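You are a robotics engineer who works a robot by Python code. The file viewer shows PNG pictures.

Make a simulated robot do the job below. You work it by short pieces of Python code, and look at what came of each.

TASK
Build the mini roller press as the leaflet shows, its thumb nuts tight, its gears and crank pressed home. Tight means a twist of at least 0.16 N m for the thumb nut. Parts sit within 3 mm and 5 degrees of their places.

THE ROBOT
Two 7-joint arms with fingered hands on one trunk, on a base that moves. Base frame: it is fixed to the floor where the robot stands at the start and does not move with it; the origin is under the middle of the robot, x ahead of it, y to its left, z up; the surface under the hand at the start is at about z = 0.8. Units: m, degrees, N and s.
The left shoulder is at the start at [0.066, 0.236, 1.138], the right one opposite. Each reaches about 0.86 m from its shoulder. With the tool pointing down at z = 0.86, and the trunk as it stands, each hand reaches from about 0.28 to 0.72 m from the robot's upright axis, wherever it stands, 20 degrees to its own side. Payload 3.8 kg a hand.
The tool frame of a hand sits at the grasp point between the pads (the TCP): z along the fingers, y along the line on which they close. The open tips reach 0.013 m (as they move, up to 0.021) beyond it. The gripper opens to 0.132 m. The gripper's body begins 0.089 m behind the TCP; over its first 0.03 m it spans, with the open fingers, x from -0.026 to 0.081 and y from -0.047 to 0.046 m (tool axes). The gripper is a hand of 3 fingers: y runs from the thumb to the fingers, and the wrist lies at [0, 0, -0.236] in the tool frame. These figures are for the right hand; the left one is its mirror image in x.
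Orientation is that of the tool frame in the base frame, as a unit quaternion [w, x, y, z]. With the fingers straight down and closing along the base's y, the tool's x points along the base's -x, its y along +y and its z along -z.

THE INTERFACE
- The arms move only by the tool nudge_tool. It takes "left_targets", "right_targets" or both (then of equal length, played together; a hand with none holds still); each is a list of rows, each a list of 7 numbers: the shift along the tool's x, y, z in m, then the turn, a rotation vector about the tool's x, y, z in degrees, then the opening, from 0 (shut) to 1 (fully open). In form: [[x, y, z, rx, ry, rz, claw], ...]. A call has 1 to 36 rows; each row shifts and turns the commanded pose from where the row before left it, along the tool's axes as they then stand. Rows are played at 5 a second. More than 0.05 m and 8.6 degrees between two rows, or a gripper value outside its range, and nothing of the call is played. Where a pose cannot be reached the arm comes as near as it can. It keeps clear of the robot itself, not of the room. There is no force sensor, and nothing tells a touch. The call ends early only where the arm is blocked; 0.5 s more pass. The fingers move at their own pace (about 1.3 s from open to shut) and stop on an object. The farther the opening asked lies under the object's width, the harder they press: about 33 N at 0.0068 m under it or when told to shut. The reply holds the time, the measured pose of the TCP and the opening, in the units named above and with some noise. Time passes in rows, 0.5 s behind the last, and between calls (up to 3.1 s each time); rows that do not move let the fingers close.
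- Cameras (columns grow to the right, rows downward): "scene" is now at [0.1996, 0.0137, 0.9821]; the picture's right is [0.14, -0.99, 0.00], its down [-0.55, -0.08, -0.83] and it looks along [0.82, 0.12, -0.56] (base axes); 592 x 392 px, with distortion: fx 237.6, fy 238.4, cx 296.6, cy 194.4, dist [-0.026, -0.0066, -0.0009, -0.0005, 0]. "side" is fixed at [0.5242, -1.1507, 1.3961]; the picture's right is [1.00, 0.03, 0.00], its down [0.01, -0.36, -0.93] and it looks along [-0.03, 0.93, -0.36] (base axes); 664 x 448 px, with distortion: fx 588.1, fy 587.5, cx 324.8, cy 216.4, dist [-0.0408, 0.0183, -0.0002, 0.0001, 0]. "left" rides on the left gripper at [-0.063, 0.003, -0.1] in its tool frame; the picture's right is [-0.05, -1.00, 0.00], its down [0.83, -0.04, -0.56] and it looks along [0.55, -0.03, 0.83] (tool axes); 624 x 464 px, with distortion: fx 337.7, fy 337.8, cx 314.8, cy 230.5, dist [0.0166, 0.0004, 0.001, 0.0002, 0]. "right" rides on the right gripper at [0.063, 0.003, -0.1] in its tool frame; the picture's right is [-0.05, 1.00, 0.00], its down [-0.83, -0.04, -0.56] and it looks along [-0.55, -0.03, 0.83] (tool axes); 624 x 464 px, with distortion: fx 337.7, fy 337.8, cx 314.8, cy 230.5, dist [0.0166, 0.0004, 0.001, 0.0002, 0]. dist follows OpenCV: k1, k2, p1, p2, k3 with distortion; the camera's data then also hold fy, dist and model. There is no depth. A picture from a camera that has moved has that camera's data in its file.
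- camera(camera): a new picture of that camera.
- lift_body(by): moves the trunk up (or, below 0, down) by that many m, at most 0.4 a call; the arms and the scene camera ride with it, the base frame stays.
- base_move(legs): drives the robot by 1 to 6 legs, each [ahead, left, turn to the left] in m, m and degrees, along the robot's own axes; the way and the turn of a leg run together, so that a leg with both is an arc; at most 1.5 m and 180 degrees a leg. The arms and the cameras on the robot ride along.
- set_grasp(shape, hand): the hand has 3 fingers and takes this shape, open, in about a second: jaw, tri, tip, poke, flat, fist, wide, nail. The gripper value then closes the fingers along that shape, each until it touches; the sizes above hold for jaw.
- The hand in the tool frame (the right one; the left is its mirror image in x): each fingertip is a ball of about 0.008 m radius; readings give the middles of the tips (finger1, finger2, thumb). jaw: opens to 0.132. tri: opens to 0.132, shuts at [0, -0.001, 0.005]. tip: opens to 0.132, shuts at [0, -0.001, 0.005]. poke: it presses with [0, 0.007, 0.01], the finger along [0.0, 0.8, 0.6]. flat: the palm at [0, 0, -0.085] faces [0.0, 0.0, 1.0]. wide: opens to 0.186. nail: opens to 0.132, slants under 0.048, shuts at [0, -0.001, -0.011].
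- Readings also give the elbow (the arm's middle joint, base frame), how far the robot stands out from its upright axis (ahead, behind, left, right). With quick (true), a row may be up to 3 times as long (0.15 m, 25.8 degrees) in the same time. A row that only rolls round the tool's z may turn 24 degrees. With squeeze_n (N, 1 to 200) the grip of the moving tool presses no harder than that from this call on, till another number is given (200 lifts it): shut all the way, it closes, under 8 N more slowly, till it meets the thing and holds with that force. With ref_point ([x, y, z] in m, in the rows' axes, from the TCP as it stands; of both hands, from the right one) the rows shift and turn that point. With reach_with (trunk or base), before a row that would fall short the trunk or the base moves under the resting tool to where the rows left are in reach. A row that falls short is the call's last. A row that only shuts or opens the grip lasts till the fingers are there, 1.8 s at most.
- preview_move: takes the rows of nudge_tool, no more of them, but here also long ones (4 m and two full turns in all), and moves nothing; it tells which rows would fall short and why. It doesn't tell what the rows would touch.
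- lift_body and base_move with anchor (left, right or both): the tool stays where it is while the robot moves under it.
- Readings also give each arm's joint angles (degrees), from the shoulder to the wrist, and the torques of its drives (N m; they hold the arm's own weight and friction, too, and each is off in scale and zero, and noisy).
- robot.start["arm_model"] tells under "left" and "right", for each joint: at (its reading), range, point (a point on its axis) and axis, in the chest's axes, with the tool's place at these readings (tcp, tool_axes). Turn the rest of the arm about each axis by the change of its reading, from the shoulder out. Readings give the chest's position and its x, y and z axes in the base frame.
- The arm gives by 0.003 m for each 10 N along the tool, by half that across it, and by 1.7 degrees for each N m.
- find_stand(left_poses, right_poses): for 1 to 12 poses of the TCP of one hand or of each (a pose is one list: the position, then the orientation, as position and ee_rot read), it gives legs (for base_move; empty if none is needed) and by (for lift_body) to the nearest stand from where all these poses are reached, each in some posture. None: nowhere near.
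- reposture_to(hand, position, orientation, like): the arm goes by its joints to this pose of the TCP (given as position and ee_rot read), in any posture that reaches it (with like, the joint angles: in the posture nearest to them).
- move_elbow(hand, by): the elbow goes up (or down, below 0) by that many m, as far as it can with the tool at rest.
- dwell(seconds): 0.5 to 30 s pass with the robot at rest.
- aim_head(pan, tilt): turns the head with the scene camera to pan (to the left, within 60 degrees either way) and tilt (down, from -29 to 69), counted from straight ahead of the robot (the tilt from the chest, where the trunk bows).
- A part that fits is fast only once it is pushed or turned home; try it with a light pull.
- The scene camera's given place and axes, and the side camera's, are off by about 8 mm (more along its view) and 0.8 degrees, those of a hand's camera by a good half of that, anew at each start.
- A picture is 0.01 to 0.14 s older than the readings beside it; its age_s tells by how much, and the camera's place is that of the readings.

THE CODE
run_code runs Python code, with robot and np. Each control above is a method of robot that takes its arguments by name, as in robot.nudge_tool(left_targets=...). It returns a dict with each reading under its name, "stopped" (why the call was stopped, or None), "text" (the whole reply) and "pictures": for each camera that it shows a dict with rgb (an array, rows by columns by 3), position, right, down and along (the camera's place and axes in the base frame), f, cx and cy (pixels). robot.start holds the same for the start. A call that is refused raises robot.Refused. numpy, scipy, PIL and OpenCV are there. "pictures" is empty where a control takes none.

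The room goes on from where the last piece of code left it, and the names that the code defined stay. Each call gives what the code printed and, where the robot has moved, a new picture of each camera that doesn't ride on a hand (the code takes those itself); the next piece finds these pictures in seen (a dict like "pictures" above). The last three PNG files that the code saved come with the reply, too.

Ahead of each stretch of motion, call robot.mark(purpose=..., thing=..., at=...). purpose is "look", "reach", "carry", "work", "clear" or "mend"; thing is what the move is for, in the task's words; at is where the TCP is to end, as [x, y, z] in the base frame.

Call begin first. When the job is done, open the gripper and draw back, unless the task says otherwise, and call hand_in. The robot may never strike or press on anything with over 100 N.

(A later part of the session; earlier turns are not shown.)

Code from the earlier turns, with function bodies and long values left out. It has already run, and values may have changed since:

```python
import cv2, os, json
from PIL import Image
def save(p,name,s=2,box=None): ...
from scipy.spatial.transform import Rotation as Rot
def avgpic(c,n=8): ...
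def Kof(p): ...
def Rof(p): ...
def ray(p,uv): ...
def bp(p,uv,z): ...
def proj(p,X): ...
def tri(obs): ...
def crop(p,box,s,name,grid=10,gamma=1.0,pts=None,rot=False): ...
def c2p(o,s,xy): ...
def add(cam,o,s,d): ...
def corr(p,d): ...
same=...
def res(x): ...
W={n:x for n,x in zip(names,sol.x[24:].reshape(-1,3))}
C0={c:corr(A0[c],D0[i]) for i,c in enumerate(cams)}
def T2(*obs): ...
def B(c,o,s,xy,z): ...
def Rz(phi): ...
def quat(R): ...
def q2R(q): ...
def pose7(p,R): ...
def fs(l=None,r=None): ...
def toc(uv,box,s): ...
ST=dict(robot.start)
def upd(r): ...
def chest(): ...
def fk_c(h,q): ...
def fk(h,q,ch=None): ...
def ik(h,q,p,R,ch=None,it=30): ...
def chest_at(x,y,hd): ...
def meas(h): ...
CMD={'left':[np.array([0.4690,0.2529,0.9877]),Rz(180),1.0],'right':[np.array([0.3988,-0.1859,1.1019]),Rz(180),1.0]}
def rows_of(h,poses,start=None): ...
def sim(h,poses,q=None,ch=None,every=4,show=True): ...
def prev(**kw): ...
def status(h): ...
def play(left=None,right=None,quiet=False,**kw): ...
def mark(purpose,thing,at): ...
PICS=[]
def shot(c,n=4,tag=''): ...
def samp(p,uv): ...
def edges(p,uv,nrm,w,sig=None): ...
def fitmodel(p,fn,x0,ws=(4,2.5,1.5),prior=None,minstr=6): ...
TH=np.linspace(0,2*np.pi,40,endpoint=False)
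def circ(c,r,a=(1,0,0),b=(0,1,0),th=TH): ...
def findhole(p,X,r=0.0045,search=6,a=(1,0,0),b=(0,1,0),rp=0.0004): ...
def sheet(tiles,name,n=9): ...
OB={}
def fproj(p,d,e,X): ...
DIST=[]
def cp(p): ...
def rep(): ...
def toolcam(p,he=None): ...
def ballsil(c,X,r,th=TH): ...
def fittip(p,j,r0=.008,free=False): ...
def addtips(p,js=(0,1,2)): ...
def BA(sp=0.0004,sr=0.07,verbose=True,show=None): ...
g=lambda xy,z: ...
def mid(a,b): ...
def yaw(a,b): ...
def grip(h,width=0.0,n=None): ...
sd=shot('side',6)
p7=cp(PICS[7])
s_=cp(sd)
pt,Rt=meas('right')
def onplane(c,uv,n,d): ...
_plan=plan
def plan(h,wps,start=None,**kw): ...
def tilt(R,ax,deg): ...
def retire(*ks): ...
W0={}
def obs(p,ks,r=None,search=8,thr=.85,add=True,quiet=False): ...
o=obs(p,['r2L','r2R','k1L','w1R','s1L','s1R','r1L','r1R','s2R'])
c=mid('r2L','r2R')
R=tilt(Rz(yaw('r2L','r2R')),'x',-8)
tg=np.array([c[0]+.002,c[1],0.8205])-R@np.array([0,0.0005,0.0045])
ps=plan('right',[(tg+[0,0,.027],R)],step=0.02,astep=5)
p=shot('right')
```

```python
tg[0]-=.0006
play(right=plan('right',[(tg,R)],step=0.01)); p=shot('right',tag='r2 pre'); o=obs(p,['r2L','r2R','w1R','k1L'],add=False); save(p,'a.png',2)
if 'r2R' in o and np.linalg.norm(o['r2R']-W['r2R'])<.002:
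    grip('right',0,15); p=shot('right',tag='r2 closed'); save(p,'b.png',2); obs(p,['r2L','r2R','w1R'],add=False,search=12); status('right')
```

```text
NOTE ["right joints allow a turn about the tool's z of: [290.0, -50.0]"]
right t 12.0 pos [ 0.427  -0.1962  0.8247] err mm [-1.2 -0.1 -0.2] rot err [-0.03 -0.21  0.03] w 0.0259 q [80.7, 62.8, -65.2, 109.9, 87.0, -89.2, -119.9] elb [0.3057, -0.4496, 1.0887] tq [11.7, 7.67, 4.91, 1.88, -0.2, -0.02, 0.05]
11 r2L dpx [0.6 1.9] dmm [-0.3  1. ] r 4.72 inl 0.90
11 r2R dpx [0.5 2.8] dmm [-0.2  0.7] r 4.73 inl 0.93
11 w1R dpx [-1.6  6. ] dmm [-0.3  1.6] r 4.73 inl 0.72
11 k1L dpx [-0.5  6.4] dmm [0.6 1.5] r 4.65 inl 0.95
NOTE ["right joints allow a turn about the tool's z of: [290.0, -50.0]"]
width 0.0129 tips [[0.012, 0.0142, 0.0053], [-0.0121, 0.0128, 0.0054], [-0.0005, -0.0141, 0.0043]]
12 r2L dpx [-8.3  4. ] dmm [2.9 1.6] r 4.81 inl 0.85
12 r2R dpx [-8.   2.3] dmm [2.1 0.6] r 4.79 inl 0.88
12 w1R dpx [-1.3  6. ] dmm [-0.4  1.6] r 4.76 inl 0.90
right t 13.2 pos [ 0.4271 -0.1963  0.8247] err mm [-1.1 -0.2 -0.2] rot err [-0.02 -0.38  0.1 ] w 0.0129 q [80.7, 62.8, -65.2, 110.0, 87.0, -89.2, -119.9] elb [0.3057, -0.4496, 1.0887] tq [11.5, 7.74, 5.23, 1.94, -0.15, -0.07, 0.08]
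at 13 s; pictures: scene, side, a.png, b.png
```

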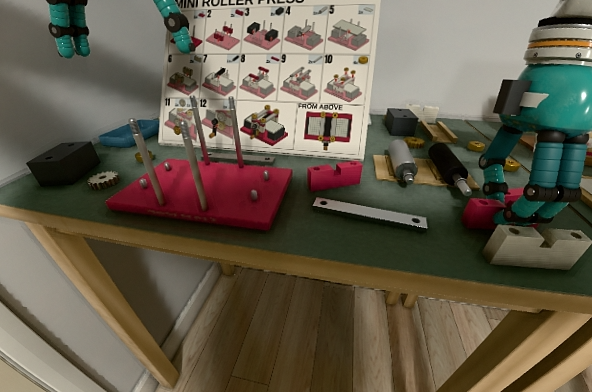

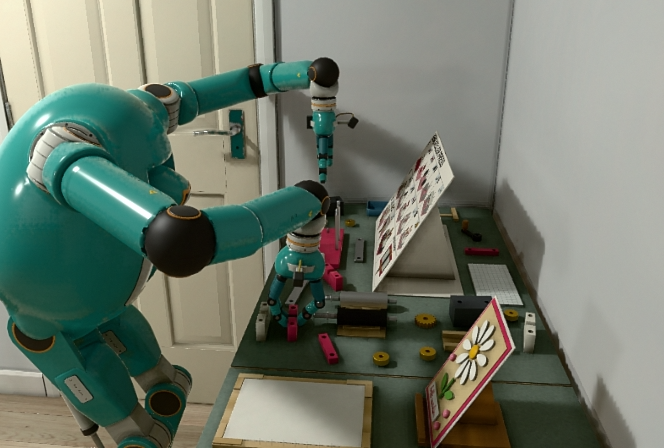

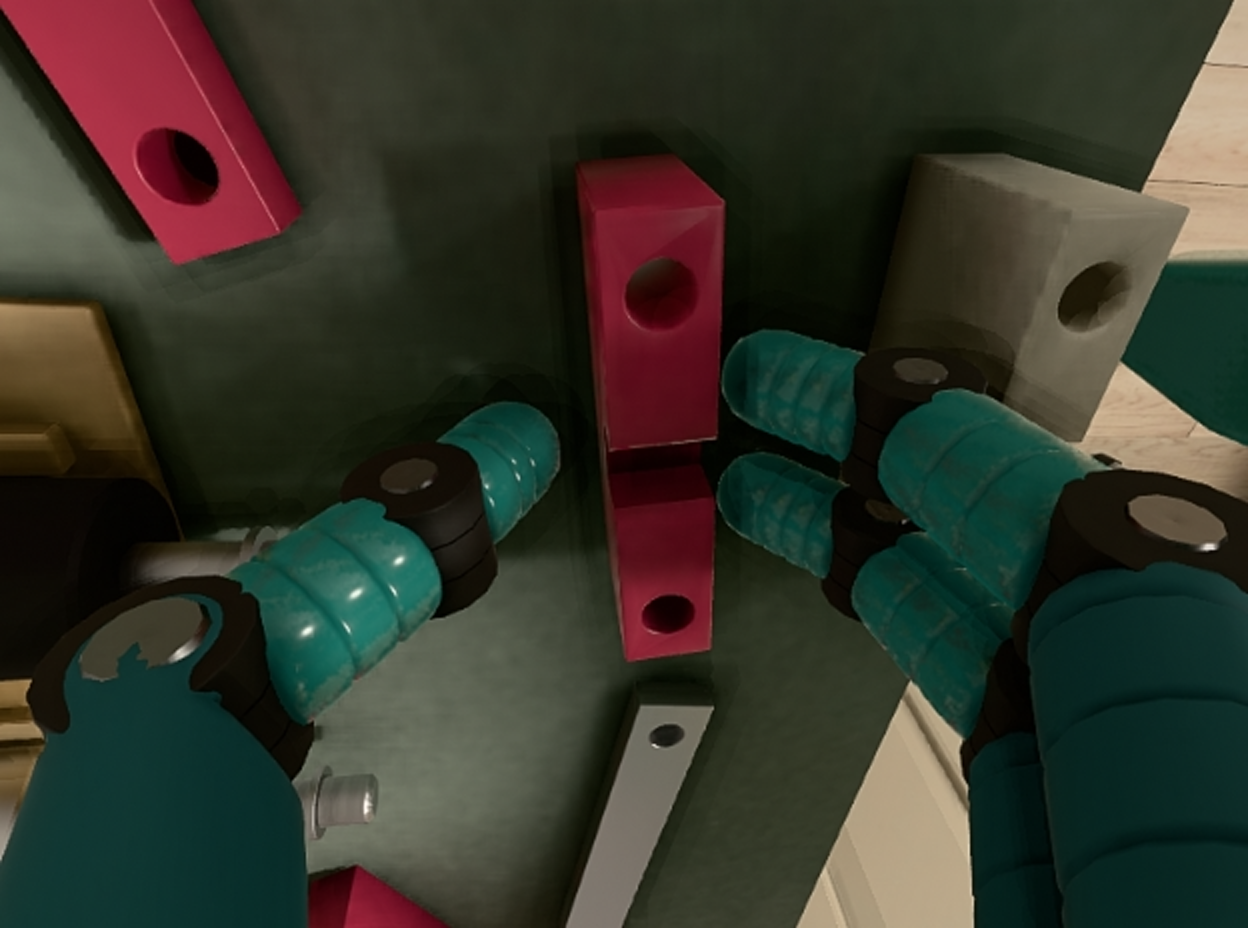

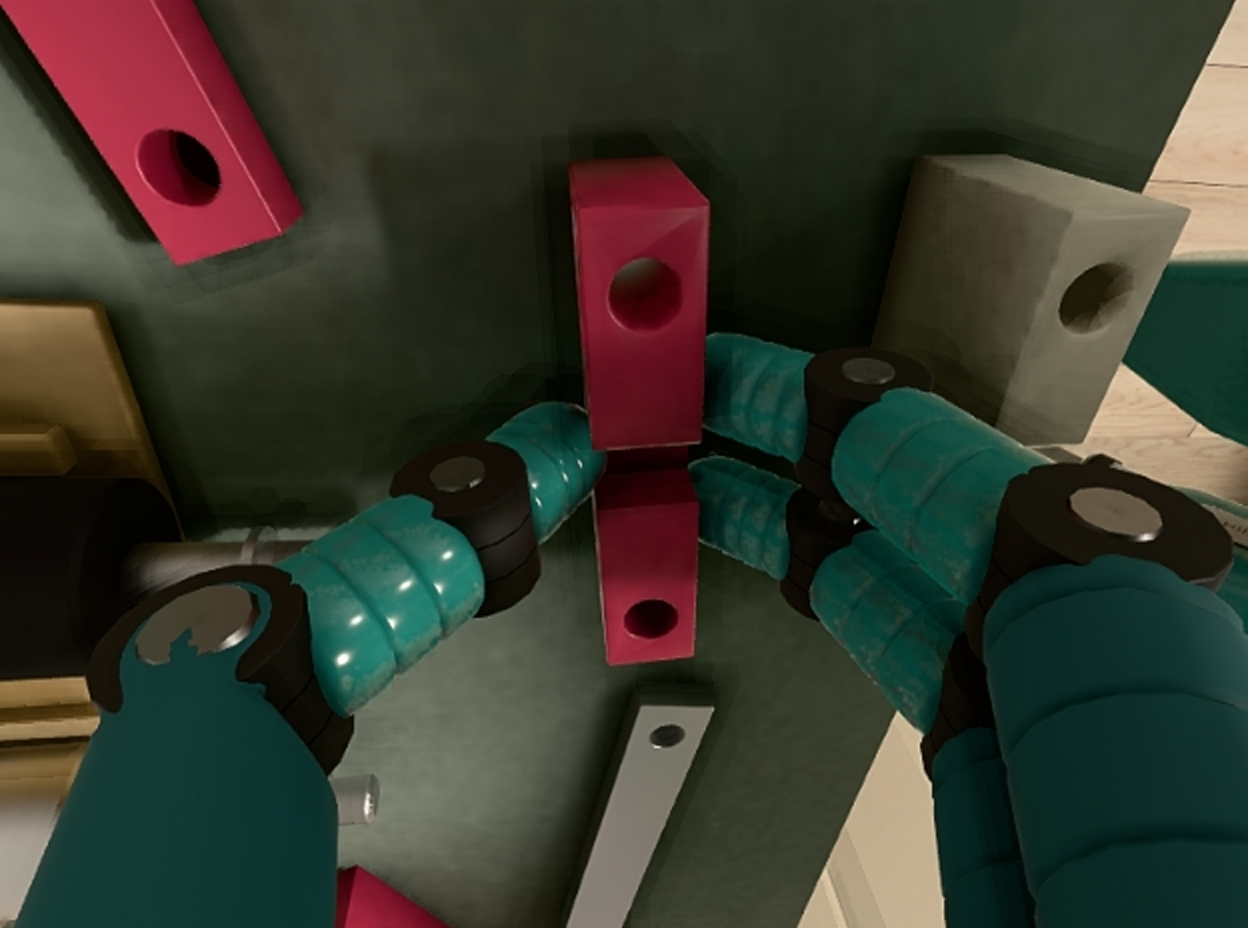

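```python
for i in (11,12): obs(PICS[i],['w1R','k1L','s1R']+(['r2L','r2R'] if i==11 else []),quiet=True)
for i in (9,10,11): addtips(PICS[i])
DIST[:]=[('r1L','r1R',.058),('r2L','r2R',.058),('w1L','w1R',.058),('w2L','w2R',.058),('k1L','k1R',.058),('s1L','s1R',.112),('s2L','s2R',.112),('rBL','rBR',.058),('rFL','rFR',.058),('rFL','rBL',.112),('rFR','rBR',.112),('rFL','rBR',np.hypot(.112,.058)),('rFR','rBL',np.hypot(.112,.058))]
BA(0.0005,0.1); rep()
for i in [3,4,5,9,10,11,12]:
    p=PICS[i]; q=cp(p); tc=toolcam(p); Rt=Rof(q)@Rof(tc).T; pt=q['position']-Rt@tc['position']
    print(i,'true-cmd',np.round((pt-p['cmd'][0])*1000,1),np.round(np.degrees(Rot.from_matrix(Rt@p['cmd'][1].T).as_rotvec()),2),'true-read',np.round((pt-p['tcp'][0])*1000,1),np.round(np.degrees(Rot.from_matrix(Rt@p['tcp'][1].T).as_rotvec()),2))
```

```text
cost 73.07674342136805
scene [  0.1   4.  -17.2] [ 0.11 -0.2   0.17] sd [0.8 0.8 0.6] [0.13 0.13 0.11]
side [ 2.9  3.4 -6.8] [ 0.5  -0.33 -0.01] sd [1.9 1.7 2. ] [0.12 0.13 0.12]
left [ 2.7  5.7 -7.1] [-0.11 -0.   -0.07] sd [0.5 0.5 0.4] [0.17 0.14 0.11]
right [-1.9 -4.4  9.2] [-0.33  0.16 -0.23] sd [0.2 0.2 0.3] [0.05 0.08 0.08]
left tips rms 0.51
right tips rms 1.28
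0 scene 32 rms 0.25 [-0.04 -0.01 -0.02] [ 0.01  -0.003  0.003] []
1 side 35 rms 0.24 [ 0.03 -0.02 -0.03] [0.018 0.005 0.012] []
2 left 15 rms 0.26 [ 0.17 -0.19 -0.11] [-0.024 -0.016 -0.015] []
3 right 22 rms 0.16 [0.37 0.4  0.03] [ 0.114 -0.056 -0.037] []
4 right 15 rms 0.06 [0.15 0.4  0.58] [ 0.016 -0.011  0.009] []
5 right 11 rms 0.05 [-0.14  1.   -0.16] [0.069 0.005 0.024] []
9 right 9 rms 0.05 [-0.05 -0.04 -0.1 ] [-0.009 -0.015  0.135] []
10 right 7 rms 0.04 [-0.14 -0.17  0.35] [-0.027  0.012  0.051] []
11 right 4 rms 0.04 [-0.19 -0.6  -0.24] [-0.02  -0.033 -0.023] []
12 right 3 rms 0.02 [-0.13 -0.58 -0.22] [-0.039  0.    -0.015] []
rBL rBR [0.5046 0.1755 0.9215] 58.2 -92.8
rFL rFR [0.3928 0.1808 0.9214] 57.9 -92.8
rFL rBL [0.4501 0.2072 0.9214] 112.0 -2.7
rFR rBR [0.4473 0.1492 0.9215] 112.0 -2.8
s1L s1R [ 0.4259 -0.0417  0.8087] 112.0 -100.8
s2L s2R [0.5596 0.1753 0.8087] 112.0 -92.3
r1L r1R [0.4961 0.0005 0.8329] 58.0 -65.4
r2L r2R [ 0.4255 -0.1964  0.8329] 58.0 -85.9
w1L w1R [ 0.3724 -0.1969  0.8392] 57.9 -89.9
w2L w2R [ 0.8627 -0.2219  0.8393] 58.0 -105.9
k1L k1R [ 0.4966 -0.2643  0.8128] 58.0 -74.0
d1N d1F [0.4734 0.4407 0.8427] 51.8 14.2
d2N d2F [ 0.773  -0.1504  0.8426] 52.4 0.5
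pFL pBL [0.4527 0.2579 0.8287] 51.6 -2.8
pFR pBR [0.446  0.0987 0.8288] 51.8 -3.2
pFL pFR [0.4235 0.1797 0.8287] 159.1 -92.5
3 true-cmd [ 0.2  0.6 -0.1] [ 0.07 -0.06 -0.02] true-read [0.4 1.  0.2] [-0.04 -0.06 -0.13]
4 true-cmd [-0.2  0.9 -0.1] [-0.    0.01 -0.01] true-read [0.5 0.7 0.6] [ 0.04 -0.1   0.11]
5 true-cmd [-0.2  0.9  0.6] [ 0.09  0.16 -0.11] true-read [0.4 1.  0.9] [0.01 0.09 0.15]
9 true-cmd [0.1 1.  0.5] [-0.   -0.14 -0.  ] true-read [-0.6  1.  -0.2] [ 0.06 -0.02  0.04]
10 true-cmd [-0.3  1.2  0.6] [ 0.11 -0.19  0.27] true-read [-0.   0.7  0.9] [0.13 0.02 0.08]
11 true-cmd [-0.2  1.6  0.3] [ 0.11 -0.25  0.2 ] true-read [1.  1.7 0.5] [ 0.15 -0.04  0.17]
12 true-cmd [-0.   1.5  0.3] [ 0.08 -0.25  0.21] true-read [1.1 1.7 0.4] [0.1  0.13 0.11]
at 13 s; pictures: none, as the robot has not moved
```

```python
def seg(a,b,n=None,m=.0012,d=.002):
    a=np.array(a,float);b=np.array(b,float);L=np.linalg.norm(b-a); n=n or max(3,int(L/d)); t=np.linspace(m/L,1-m/L,n)[:,None]
    return a+t*(b-a),np.tile((b-a)/L,(n,1))
def boxmodel(L,Wd,H,hs,hr,groove=0,cam=None,d=.002):
    """origin at the middle of the top face, x along the length, z up; cam: camera place in this frame"""
    x,y=L/2,Wd/2; S=[]
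    xs=[(-x,x)] if not groove else [(-x,-groove/2),(groove/2,x)]
    for a,b in xs:
        for s in(-1,1): S.append(seg((a,s*y,0),(b,s*y,0),d=d))
        for e in(a,b): S.append(seg((e,-y,0),(e,y,0),d=d))
    vx={s:cam[0]*s>x+.002 for s in(-1,1)}; vy={s:cam[1]*s>y+.006 for s in(-1,1)}
    for s in(-1,1):
        if vx[s]: S.append(seg((s*x,-y,-H),(s*x,y,-H),d=d/2))
        if vy[s]: S.append(seg((-x,s*y,-H),(x,s*y,-H),d=d))
        for t in(-1,1):
            if (vx[s] or vy[t]) and H>.008: S.append(seg((s*x,t*y,0),(s*x,t*y,-H),d=d))
    if hs:
        for s in(-1,1): S.append(circ((s*hs/2,0,0),hr,th=TH[::2]))
    return np.vstack([s[0] for s in S]),np.vstack([s[1] for s in S])
PART={'red':dict(L=.0797,Wd=.016,H=.0308,hs=.058,hr=.00465,groove=.0105),'white':dict(L=.0797,Wd=.016,H=.0372,hs=.058,hr=.00465,groove=.0105),'cap':dict(L=.0797,Wd=.0157,H=.0108,hs=.058,hr=.00465),'strap':dict(L=.13,Wd=.02,H=.006,hs=.112,hr=.00465),'dark':dict(L=.08,Wd=.05,H=.04,hs=.052,hr=.0045)}
def handmask(p):
    if 'hm' not in p:
        a=cv2.GaussianBlur(p['rgb'],(5,5),0).astype(float)+3
        p['hm']=cv2.dilate(((a[...,1]>1.7*a[...,0])&(a[...,2]>1.5*a[...,0])).astype(np.uint8),np.ones((7,7),np.uint8))
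    return p['hm']
def fitrigid(c,XT,pos,R,prior=(.003,.003,.002,.06,.06,.06),ws=(6,3.5,2,1.3),mask=True,minstr=5):
    X,T=XT
    if mask:
        uv=np.round(proj(c,pos+X@R.T)).astype(int); H,Wd=c['rgb'].shape[:2]
        ok=(uv[:,0]>2)&(uv[:,1]>2)&(uv[:,0]<Wd-3)&(uv[:,1]<H-3); ok[ok]=handmask(c)[uv[ok,1],uv[ok,0]]==0; X,T=X[ok],T[ok]
    def fn(x):
        R1=Rot.from_rotvec(x[3:]).as_matrix()@R; return pos+x[:3]+X@R1.T,T@R1.T
    x,inf=fitmodel(c,fn,np.zeros(6),ws=ws,prior=prior,minstr=minstr)
    return pos+x[:3],Rot.from_rotvec(x[3:]).as_matrix()@R,inf
def fitpart(c,kind,pos,R,**kw):
    return fitrigid(c,boxmodel(cam=R.T@(c['position']-pos),**PART[kind]),pos,R,**kw)
def Ry(deg): return Rot.from_euler('z',deg,degrees=True).as_matrix()
def toolpose(p):
    q=cp(p); tc=toolcam(p); Rt=Rof(q)@Rof(tc).T; return q['position']-Rt@tc['position'],Rt
def showfit(p,infs,name,s=3,pad=25,gamma=.7):
    uv=np.vstack([i['uv'] if isinstance(i,dict) else i for i in infs]); H,Wd=p['rgb'].shape[:2]
    b=np.r_[np.clip(uv.min(0)-pad,0,None),np.minimum(uv.max(0)+pad,[Wd,H])].astype(int)
    s=min(s,1300/(b[2]-b[0]),1100/(b[3]-b[1]))
    o=crop(p,tuple(b),s,None,gamma=gamma)
    for q in uv: cv2.circle(o,tuple(int(v) for v in np.round(((q-b[:2]+.5)*s-.5)*16)),18,(0,255,0),-1,cv2.LINE_AA,4)
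    if name: Image.fromarray(o).save(name)
    return o
def eul(R): return np.round(Rot.from_matrix(R).as_euler('ZYX',degrees=True),2)
for i in (9,10,11,12):
    q=cp(PICS[i]); pos,Rb,inf=fitpart(q,'red',mid('r2L','r2R')+([.0025,0,0] if i==12 else 0),Ry(yaw('r2L','r2R'))); print(i,pos,eul(Rb),inf['inl'],inf['rms'])
showfit(q,[inf],'a.png',4)
pt,Rt=toolpose(PICS[12]); HELD={'right':(Rt.T@(pos-pt),Rt.T@Rb)}; print(HELD)
# door lever
d=ray(C0['side'],(205,133))[0]
for y in(.48,.5,.52,.56): print(C0['side']['position']+d*(y-C0['side']['position'][1])/d[1])
crop(seen['side'],(160,90,290,260),6,'b.png')
```

```text
9 [ 0.4255 -0.1964  0.8331] [-85.91  -0.2   -0.65] 0.6881720430107527 0.5754013261027536
10 [ 0.4256 -0.1964  0.8329] [-85.85   0.01  -0.09] 0.8083333333333333 0.4672185832847777
11 [ 0.4256 -0.1965  0.833 ] [-85.81  -0.17   0.9 ] 0.7348066298342542 0.5123028776913455
12 [ 0.4285 -0.1967  0.8334] [-86.81   0.38  -1.25] 0.6918604651162791 0.5592851116993898
{'right': (array([ 0.0021,  0.001 , -0.0083]), array([[ 0.9998,  0.0185,  0.006 ],
       [ 0.0177, -0.9934,  0.1132],
       [ 0.008 , -0.1131, -0.9936]]))}
[0.1275 0.48   1.0268]
[0.1226 0.5    1.0223]
[0.1177 0.52   1.0178]
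[0.1079 0.56   1.0087]
at 13 s; pictures: a.png, b.png
```

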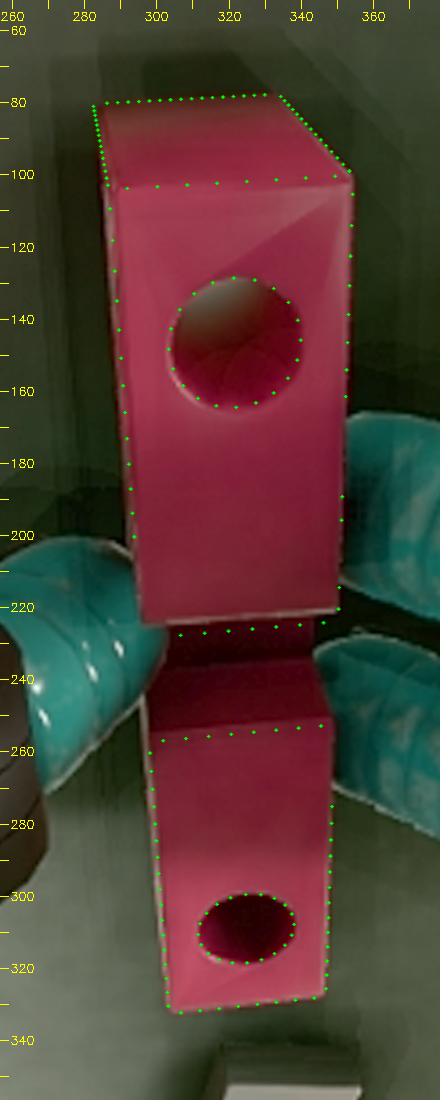

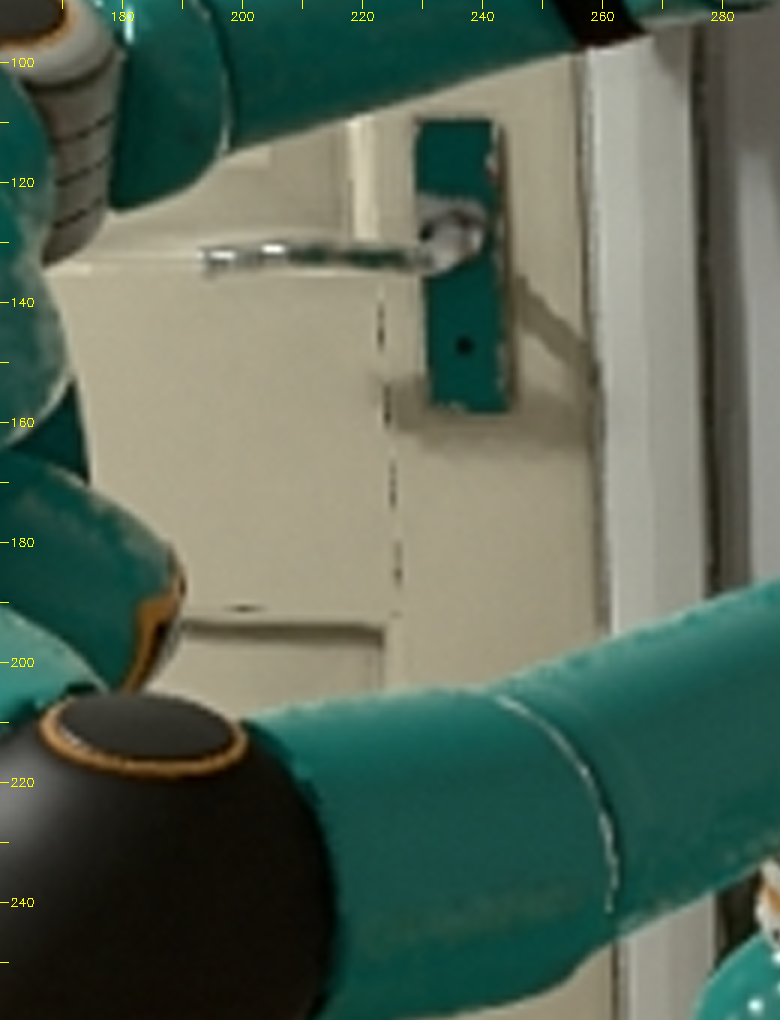

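```python
def base_to(x,y,hd,**kw):
    x0,y0,h0=ST['robot x, y, heading']; th=np.radians(hd-h0); k=np.sinc(th/2/np.pi)
    d=Ry(-(h0+(hd-h0)/2))[:2,:2]@np.array([x-x0,y-y0])/k
    r=upd(robot.base_move(legs=[[float(d[0]),float(d[1]),float(hd-h0)]],**kw)); x1,y1,h1=ST['robot x, y, heading']
    Rr=Ry(h1-h0); an=kw.get('anchor')
    for h in CMD:
        if an in(h,'both'): continue
        CMD[h][0]=np.array([x1,y1,0])+Rr@(CMD[h][0]-np.array([x0,y0,0])); CMD[h][1]=Rr@CMD[h][1]
    print('base',ST['robot x, y, heading'],ST['stands out'],'chest',ST['chest position']); notes(r)
    for h in CMD: status(h)
    return r
def notes(r):
    extra=[l for l in r['text'].split('\n') if not any(l.startswith(k) for k in ('time','left_','right_','trunk travel','robot x','stands out','chest','head pan','right joints allow','left joints allow'))]
    if extra: print('NOTE',extra)
def play(left=None,right=None,quiet=False,**kw):
    d={h:list(ps) for h,ps in (('left',left),('right',right)) if ps}
    n=max(len(v) for v in d.values())
    for h in d: d[h]+= [d[h][-1]]*(n-len(d[h]))
    for i in range(0,n,36):
        r=upd(robot.nudge_tool(**{h+'_targets':rows_of(h,d[h][i:i+36]) for h in d},**kw))
        for h in d: CMD[h]=list(d[h][i:i+36][-1])
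        notes(r)
        if r.get('stopped'): break
    if not quiet:
        for h in d: status(h)
    return r
def heldfit(h,kind,p,name=None,**kw):
    c=toolcam(p); pos,R,inf=fitpart(c,kind,*HELD[h],**kw); HELD[h]=(pos,R)
    print('held',np.round(pos*1000,2),eul(np.diag([1,-1,-1.])@R),'inl %.2f'%inf['inl'])
    if name: showfit(c,[inf],name,4)
    return inf
mark('carry','red bearing block',(0.393,0.181,0.84))
play(right=plan('right',[(CMD['right'][0]+[.002,0,.04],),(CMD['right'][0]+[.01,0,.10],)],step=0.03))
p=shot('right'); heldfit('right','red',p)
base_to(0.08,-0.10,15)
p=shot('right'); heldfit('right','red',p); save(p,'a.png',2); p=shot('left'); save(p,'b.png',2)
```

```text
right t 14.8 pos [ 0.4373 -0.1945  0.9238] err mm [-0.9  1.6 -1.1] rot err [0.05 0.03 0.18] w 0.0128 q [90.5, 65.7, -60.4, 109.2, 98.1, -98.2, -119.7] elb [0.3161, -0.4453, 1.139] tq [12.6, 6.96, 5.28, 0.29, -0.13, -0.15, 0.03]
held [ 2.13  0.96 -8.23] [-0.91  0.69  6.73] inl 0.77
base [0.0818, -0.1022, 15.1] [0.557, 0.28, 0.546, 0.512] chest [0.1039, -0.0936, 1.1323]
left t 16.7 pos [0.4716 0.2669 0.9874] err mm [ 0.2  2.  -0.3] rot err [-0.11 -0.02 -0.04] w 0.1318 q [93.7, 75.6, -56.5, 108.1, -81.3, 98.8, -34.5] elb [0.2287, 0.4354, 1.1765] tq [12.23, 6.24, 6.9, -0.08, -0.11, 0.14, -0.22]
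right t 16.7 pos [ 0.5562 -0.1757  0.9233] err mm [-2.5  0.9 -1.6] rot err [-0.07  0.13  0.04] w 0.0128 q [90.5, 65.6, -60.4, 109.2, 98.0, -98.2, -119.7] elb [0.5025, -0.4476, 1.1348] tq [12.26, 7.86, 5.57, 0.6, -0.08, -0.07, 0.02]
held [ 2.11  0.91 -8.18] [-1.01  0.7   6.69] inl 0.73
at 17 s; pictures: scene, side, a.png, b.png
```

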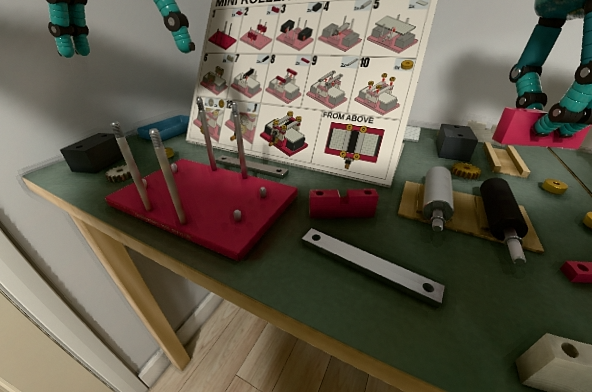

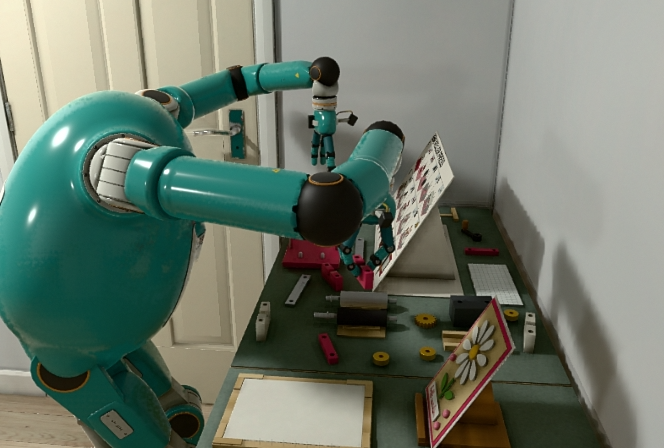

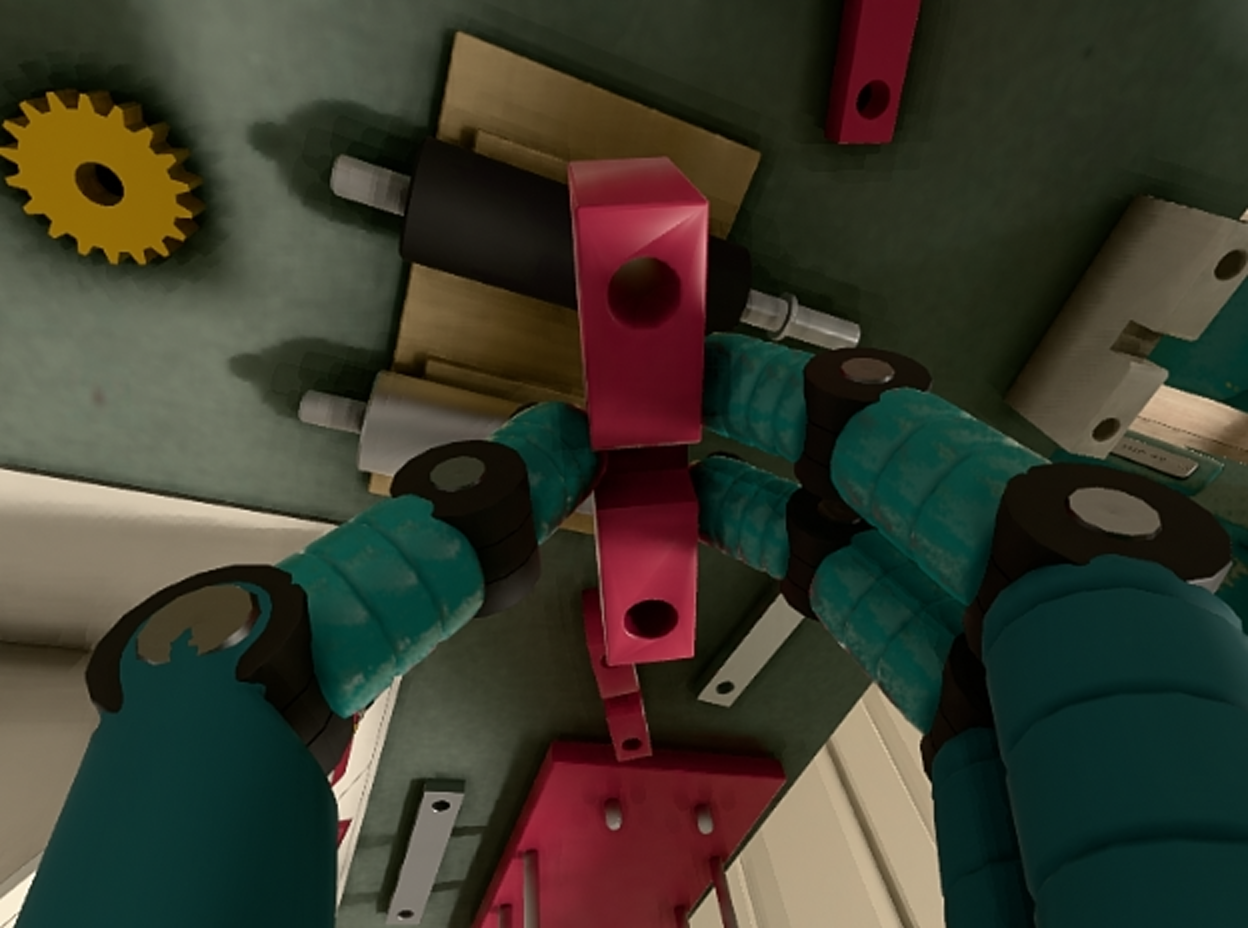

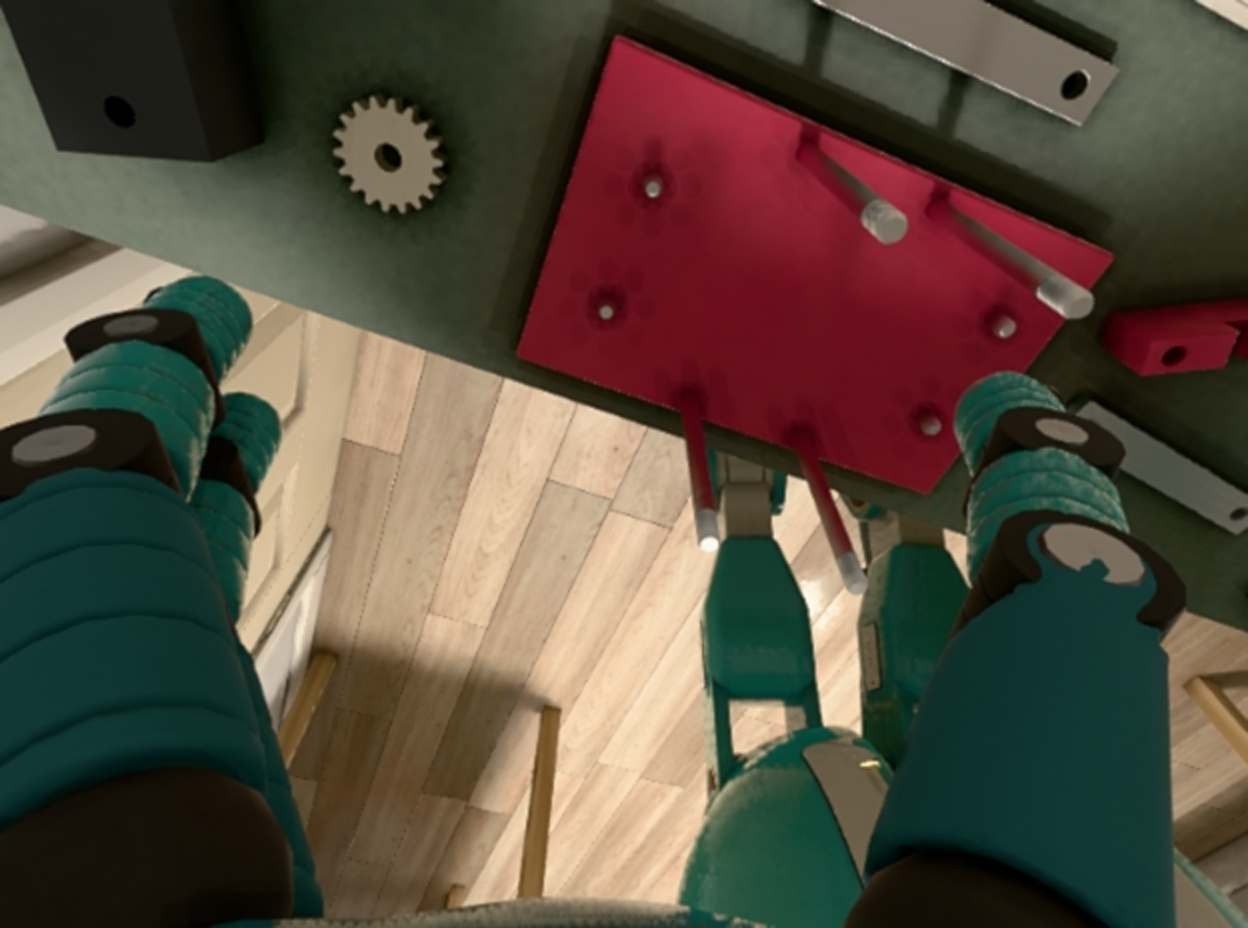

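```python
sc=shot('scene',8); crop(sc,(185,0,435,190),5,'a.png',grid=0)
obs(PICS[14],['gB','k1L','w1R','w1L','s1L','s2L','s2R','r1L'])
obs(PICS[15],['gW','d1N','s2R','r1L','s1R'])
obs(PICS[2],['gW','d1N','d1F','s1L'],search=3)
obs(PICS[13],['k1L','k1R','w1L','w1R','s1L','s1R','r1L','r1R','s2R','gB'])
BP=dict(L=.2196,Wd=.1296,H=.0135,zr=.1057,pin=.0795,pin2=.026,zp=.0125)
BASE=[np.array([*np.mean([W[k] for k in('rBL','rBR','rFL','rFR')],0)[:2],0.8155]),Ry(-2.8)]
def b2w(v): return BASE[0]+np.array(v)@BASE[1].T
RODS={'FL':(-.056,.029),'FR':(-.056,-.029),'BL':(.056,.029),'BR':(.056,-.029)}
def cylsil(cam,c,r,z0,z1,d=.003):
    v=cam[:2]-np.array(c); L=np.linalg.norm(v); v=v/L; n=np.array([-v[1],v[0]]); out=[]
    if L<2*r: return out
    for s in(-1,1):
        q=np.array(c)+v*r*r/L+s*n*r*np.sqrt(1-(r/L)**2); out.append(seg((*q,z0),(*q,z1),d=d))
    return out
def basemodel(cam,rods=tuple(RODS),z0=.01,plate=True,top=True,B=None):
    B=B or BP; S=[]; x,y=B['Wd']/2,B['L']/2
    if plate:
        for s in(-1,1):
            zz=-B['H'] if cam[0]*s>x+.01 else 0; S.append(seg((s*x,-y,zz),(s*x,y,zz),d=.005))
            zz=-B['H'] if cam[1]*s>y+.01 else 0; S.append(seg((-x,s*y,zz),(x,s*y,zz),d=.005))
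    for k in rods:
        c=RODS[k]
        if z0<B['zr']-.02: S+=cylsil(cam,c,.004,z0,B['zr']-.016)
        S+=cylsil(cam,c,.0038,max(z0,B['zr']-.015),B['zr']-.001,d=.0015)
        v=cam[:2]-np.array(c); a=np.arctan2(v[1],v[0])+np.pi; el=np.arctan2(cam[2]-B['zr'],np.linalg.norm(v))
        if top: S.append(circ((*c,B['zr']-(.001 if el>.8 else 0)),.0038 if el>.8 else .003,th=a+np.linspace(-1.2,1.2,12)))
    return np.vstack([s[0] for s in S]),np.vstack([s[1] for s in S])
def fitbase(q,prior=(.004,.004,.0007,.001,.001,.02),ws=(5,3,2,1.3),**kw):
    return fitrigid(q,basemodel(BASE[1].T@(q['position']-BASE[0]),**kw),*BASE,prior=prior,ws=ws)
BA(0.0005,0.1,show=4)
ims=[]
for i in (2,15):
    q=cp(PICS[i]); pos,Rb,inf=fitbase(q); print(pos,eul(Rb),inf['inl']); showfit(q,[inf],'bc'[i==15]+'.png',4)
```

```text
14 gB dpx [-0.1 -0.7] dmm [-0.  -0.4] r 5.24 inl 1.00
14 k1L dpx [ 1.1 -1. ] dmm [-0.4 -0.6] r 4.74 inl 1.00
14 w1R dpx [ 2.  -0.4] dmm [-1.1 -0.5] r 4.58 inl 0.72
14 w1L dpx [1.7 0.1] dmm [-1.3 -0.2] r 4.57 inl 1.00
14 s1L dpx [0.4 0.4] dmm [-0.6  0.5] r 4.37 inl 1.00
14 s2R dpx [0.4 0.2] dmm [-0.5  0.4] r 4.29 inl 1.00
14 r1L dpx [0.1 0.5] dmm [-0.3  0.6] r 4.41 inl 1.00
15 gW dpx [ 0.3 -0.3] dmm [ 0.2 -0.2] r 4.89 inl 1.00
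15 d1N dpx [ 0.4 -0.5] dmm [ 0.4 -0.3] r 4.45 inl 1.00
15 s2R dpx [2.4 0.7] dmm [ 0.2 -2. ] r 4.18 inl 1.00
15 r1L dpx [ 1.6 -0.2] dmm [ 0.5 -1.1] r 4.40 inl 1.00
2 gW dpx [-0.2  0.2] dmm [-0.2  0.2] r 4.84 inl 1.00
2 d1N dpx [ 0. -0.] dmm [ 0. -0.] r 4.42 inl 1.00
2 d1F dpx [-0.1  0.3] dmm [-0.2  0.2] r 4.36 inl 1.00
2 s1L dpx [0.1 0.4] dmm [-0.3 -0.3] r 4.13 inl 1.00
13 k1L dpx [-1.5 -2.7] dmm [ 0.5 -1.2] r 4.63 inl 1.00
13 w1L dpx [ 5.9 -0.7] dmm [-3.7 -0.3] r 5.73 inl 0.53
13 w1R dpx [-0.4 -2.5] dmm [ 0.5 -1.2] r 4.66 inl 1.00
13 s1L dpx [-0.5 -1. ] dmm [ 0.5 -1.5] r 4.30 inl 1.00
13 s1R dpx [-8.3 -4.8] dmm [ 6.7 -5.2] r 4.66 inl 0.50
13 r1L dpx [-0.6 -1.1] dmm [ 0.4 -1.7] r 4.37 inl 1.00
13 r1R dpx [-0.6 -1.2] dmm [ 0.3 -1.5] r 4.57 inl 1.00
13 s2R dpx [-0.3 -1.1] dmm [-0.1 -2.1] r 4.25 inl 1.00
cost 81.27347256223555
scene [  0.4   3.9 -17.2] [ 0.11 -0.2   0.17] sd [0.8 0.7 0.6] [0.13 0.12 0.11]
side [ 2.4  3.8 -6.2] [ 0.51 -0.31  0.  ] sd [1.8 1.6 1.9] [0.12 0.13 0.12]
left [ 2.7  5.7 -7.1] [-0.1  -0.04 -0.06] sd [0.5 0.4 0.4] [0.14 0.12 0.09]
right [-1.9 -4.4  9.3] [-0.32  0.15 -0.22] sd [0.2 0.1 0.3] [0.05 0.07 0.07]
left tips rms 0.55
right tips rms 1.29
12 right 3 rms 0.02 [-0.09 -0.82 -0.08] [-0.042  0.002 -0.019] []
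13 right 6 rms 0.03 [-0.39  0.66 -0.02] [ 0.086  0.028 -0.027] []
14 right 6 rms 0.04 [-0.18  0.3  -0.58] [-0.004 -0.063  0.001] []
15 left 4 rms 0.04 [-0.14  0.18 -0.27] [ 0.022  0.019 -0.03 ] []
[0.4489 0.1781 0.8163] [-2.8   0.09  0.02] 0.6659090909090909
[0.4495 0.1784 0.8167] [-2.55 -0.05  0.15] 0.6770601336302895
at 17 s; pictures: a.png, b.png, c.png
```

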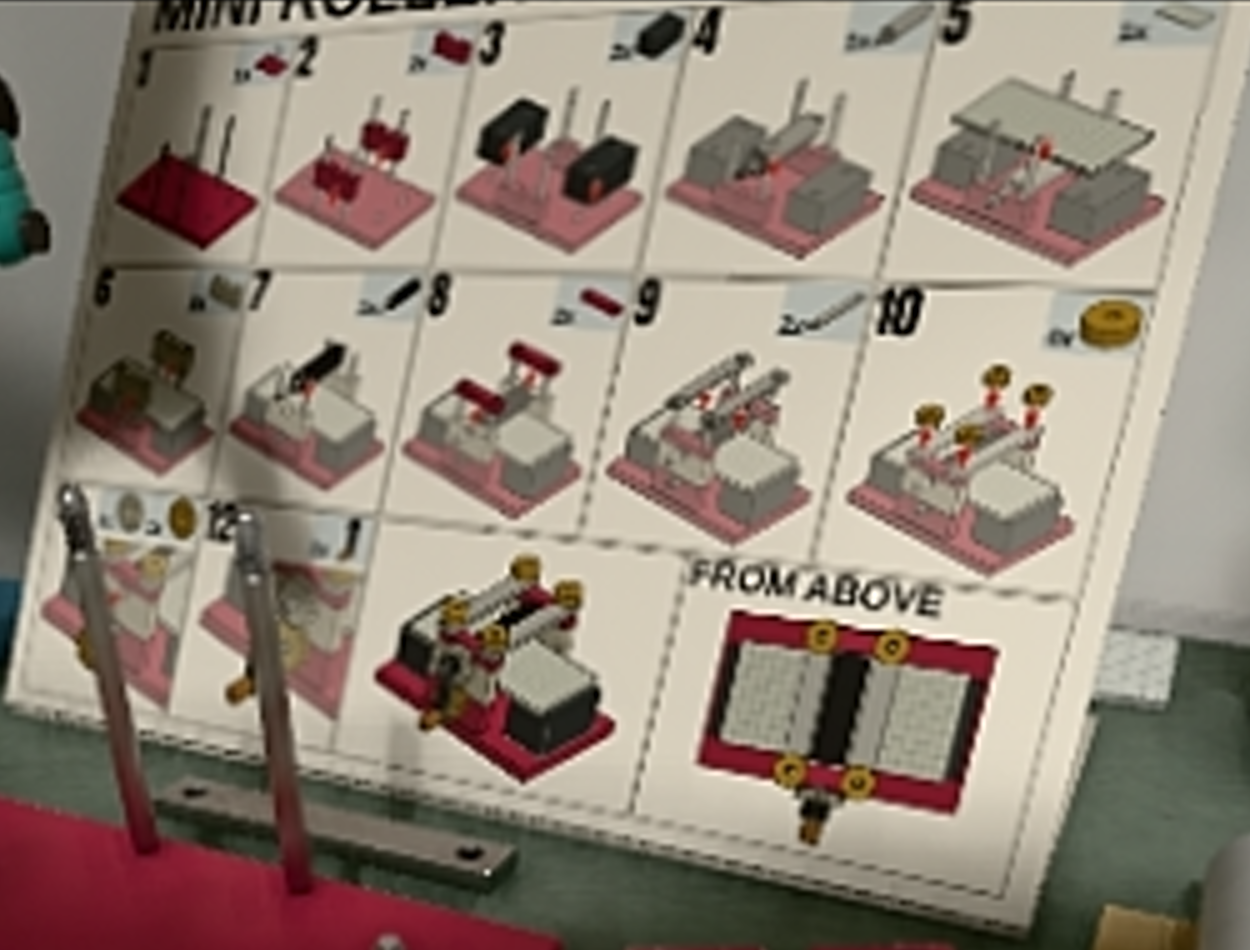

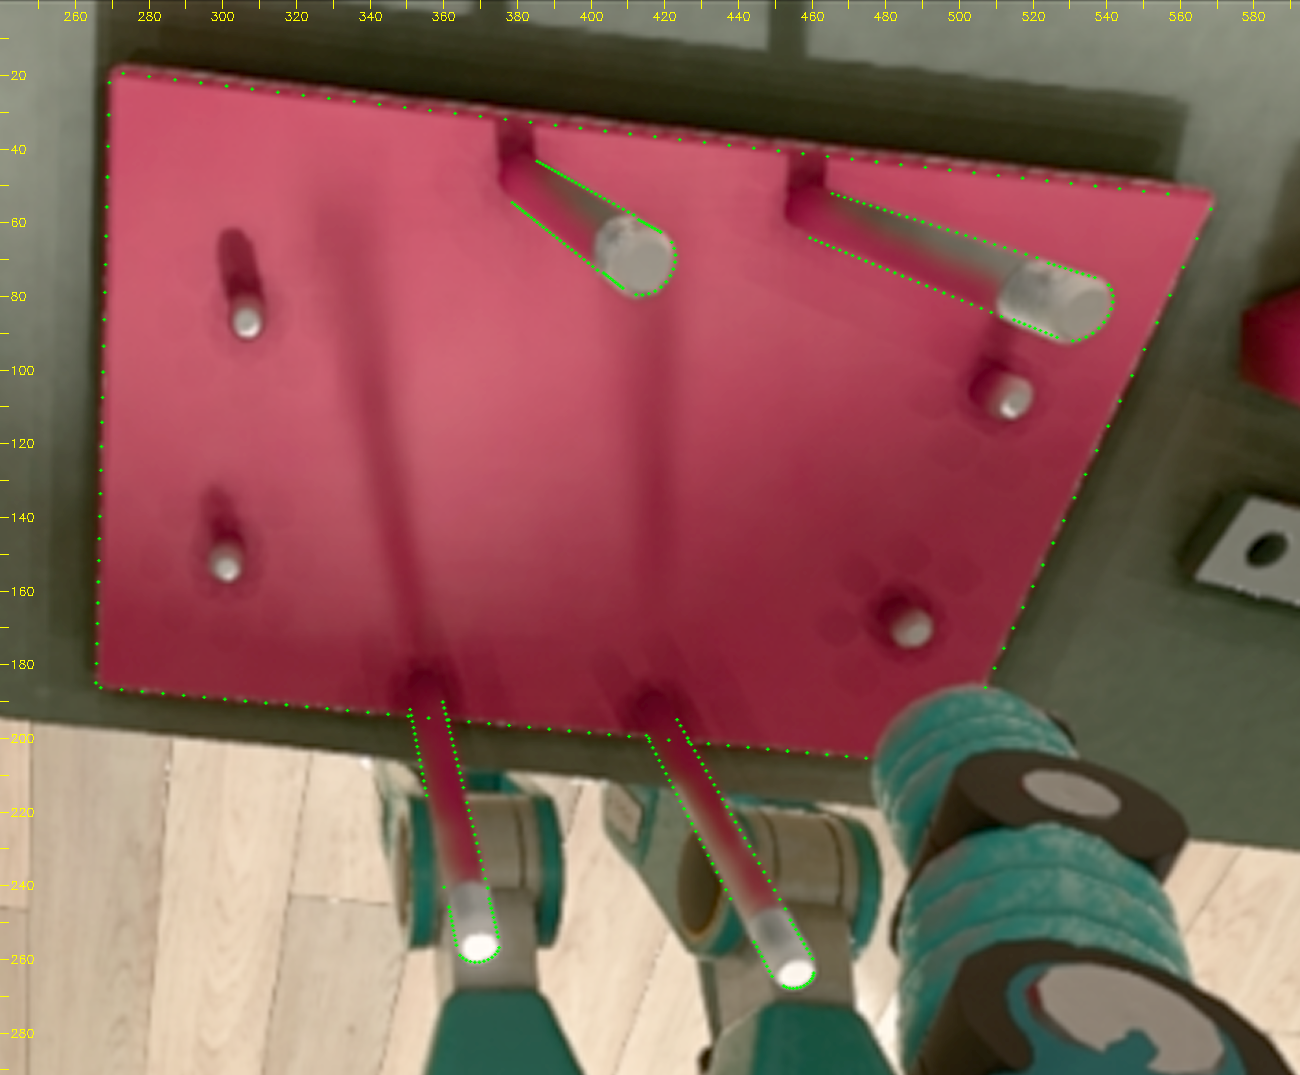

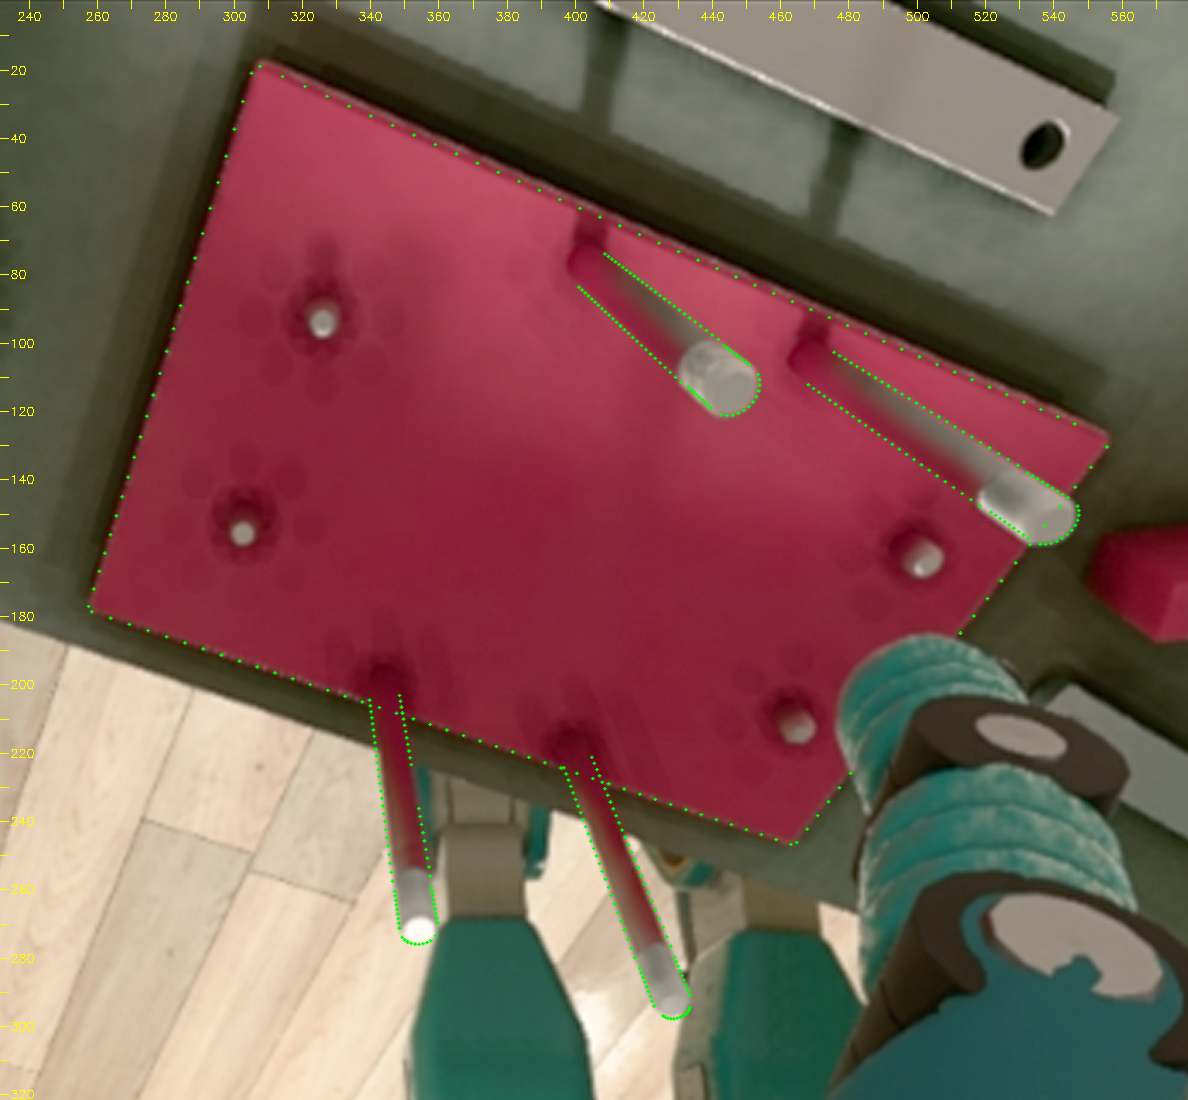

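```python
BASE[0]=np.array([0.4490,0.1781,0.8160]); BP['zr']=0.1057
def tool_for(h,pos,R):
    hp,hR=HELD[h]; Rt=R@hR.T; return pos-Rt@hp,Rt
def simsw(h,poses,q=None,ch=None):
    out=sim(h,poses,q,ch,show=False); e=np.array([o[2][3] for o in out]); Q=np.array([o[0] for o in out])
    print(h,'n',len(poses),'err max %.4f'%max(o[1] for o in out),'elbow min',e.min(0).round(3),'max',e.max(0).round(3),'q end',Q[-1].round(),'q min',Q.min(0).round(),'q max',Q.max(0).round()); return out
Rblk=BASE[1]@Ry(-90)
ph,Rh=tool_for('right',b2w((-.056,0,BP['zr']+.009+.0308)),Rblk)
pr=plan('right',[((0.47,-0.02,0.97),),(ph+[0,-.04,.012],Rh),(ph,Rh)],step=0.035)
d1=mid('d1N','d1F')
pl=plan('left',[((d1[0],d1[1],0.95),Rz(yaw('d1F','d1N')),0.07)],step=0.035)
simsw('right',pr); simsw('left',pl); prev(right=pr); prev(left=pl)
```

```text
right n 14 err max 0.0002 elbow min [ 0.464 -0.44   1.137] max [ 0.532 -0.11   1.161] q end [116.   7. -68.  72.  97. -94. -74.] q min [  92.    7.  -68.   72.   97. -101. -118.] q max [116.  64. -60. 110. 101. -94. -71.]
left n 8 err max 0.0001 elbow min [0.175 0.438 1.169] max [0.223 0.456 1.174] q end [ 85.  85. -58.  87. -84.  93. -67.] q min [ 85.  77. -58.  87. -84.  93. -67.] q max [ 93.  85. -56. 107. -82.  98. -37.]
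every row is in reach
every row is in reach
at 17 s; pictures: scene, side
```

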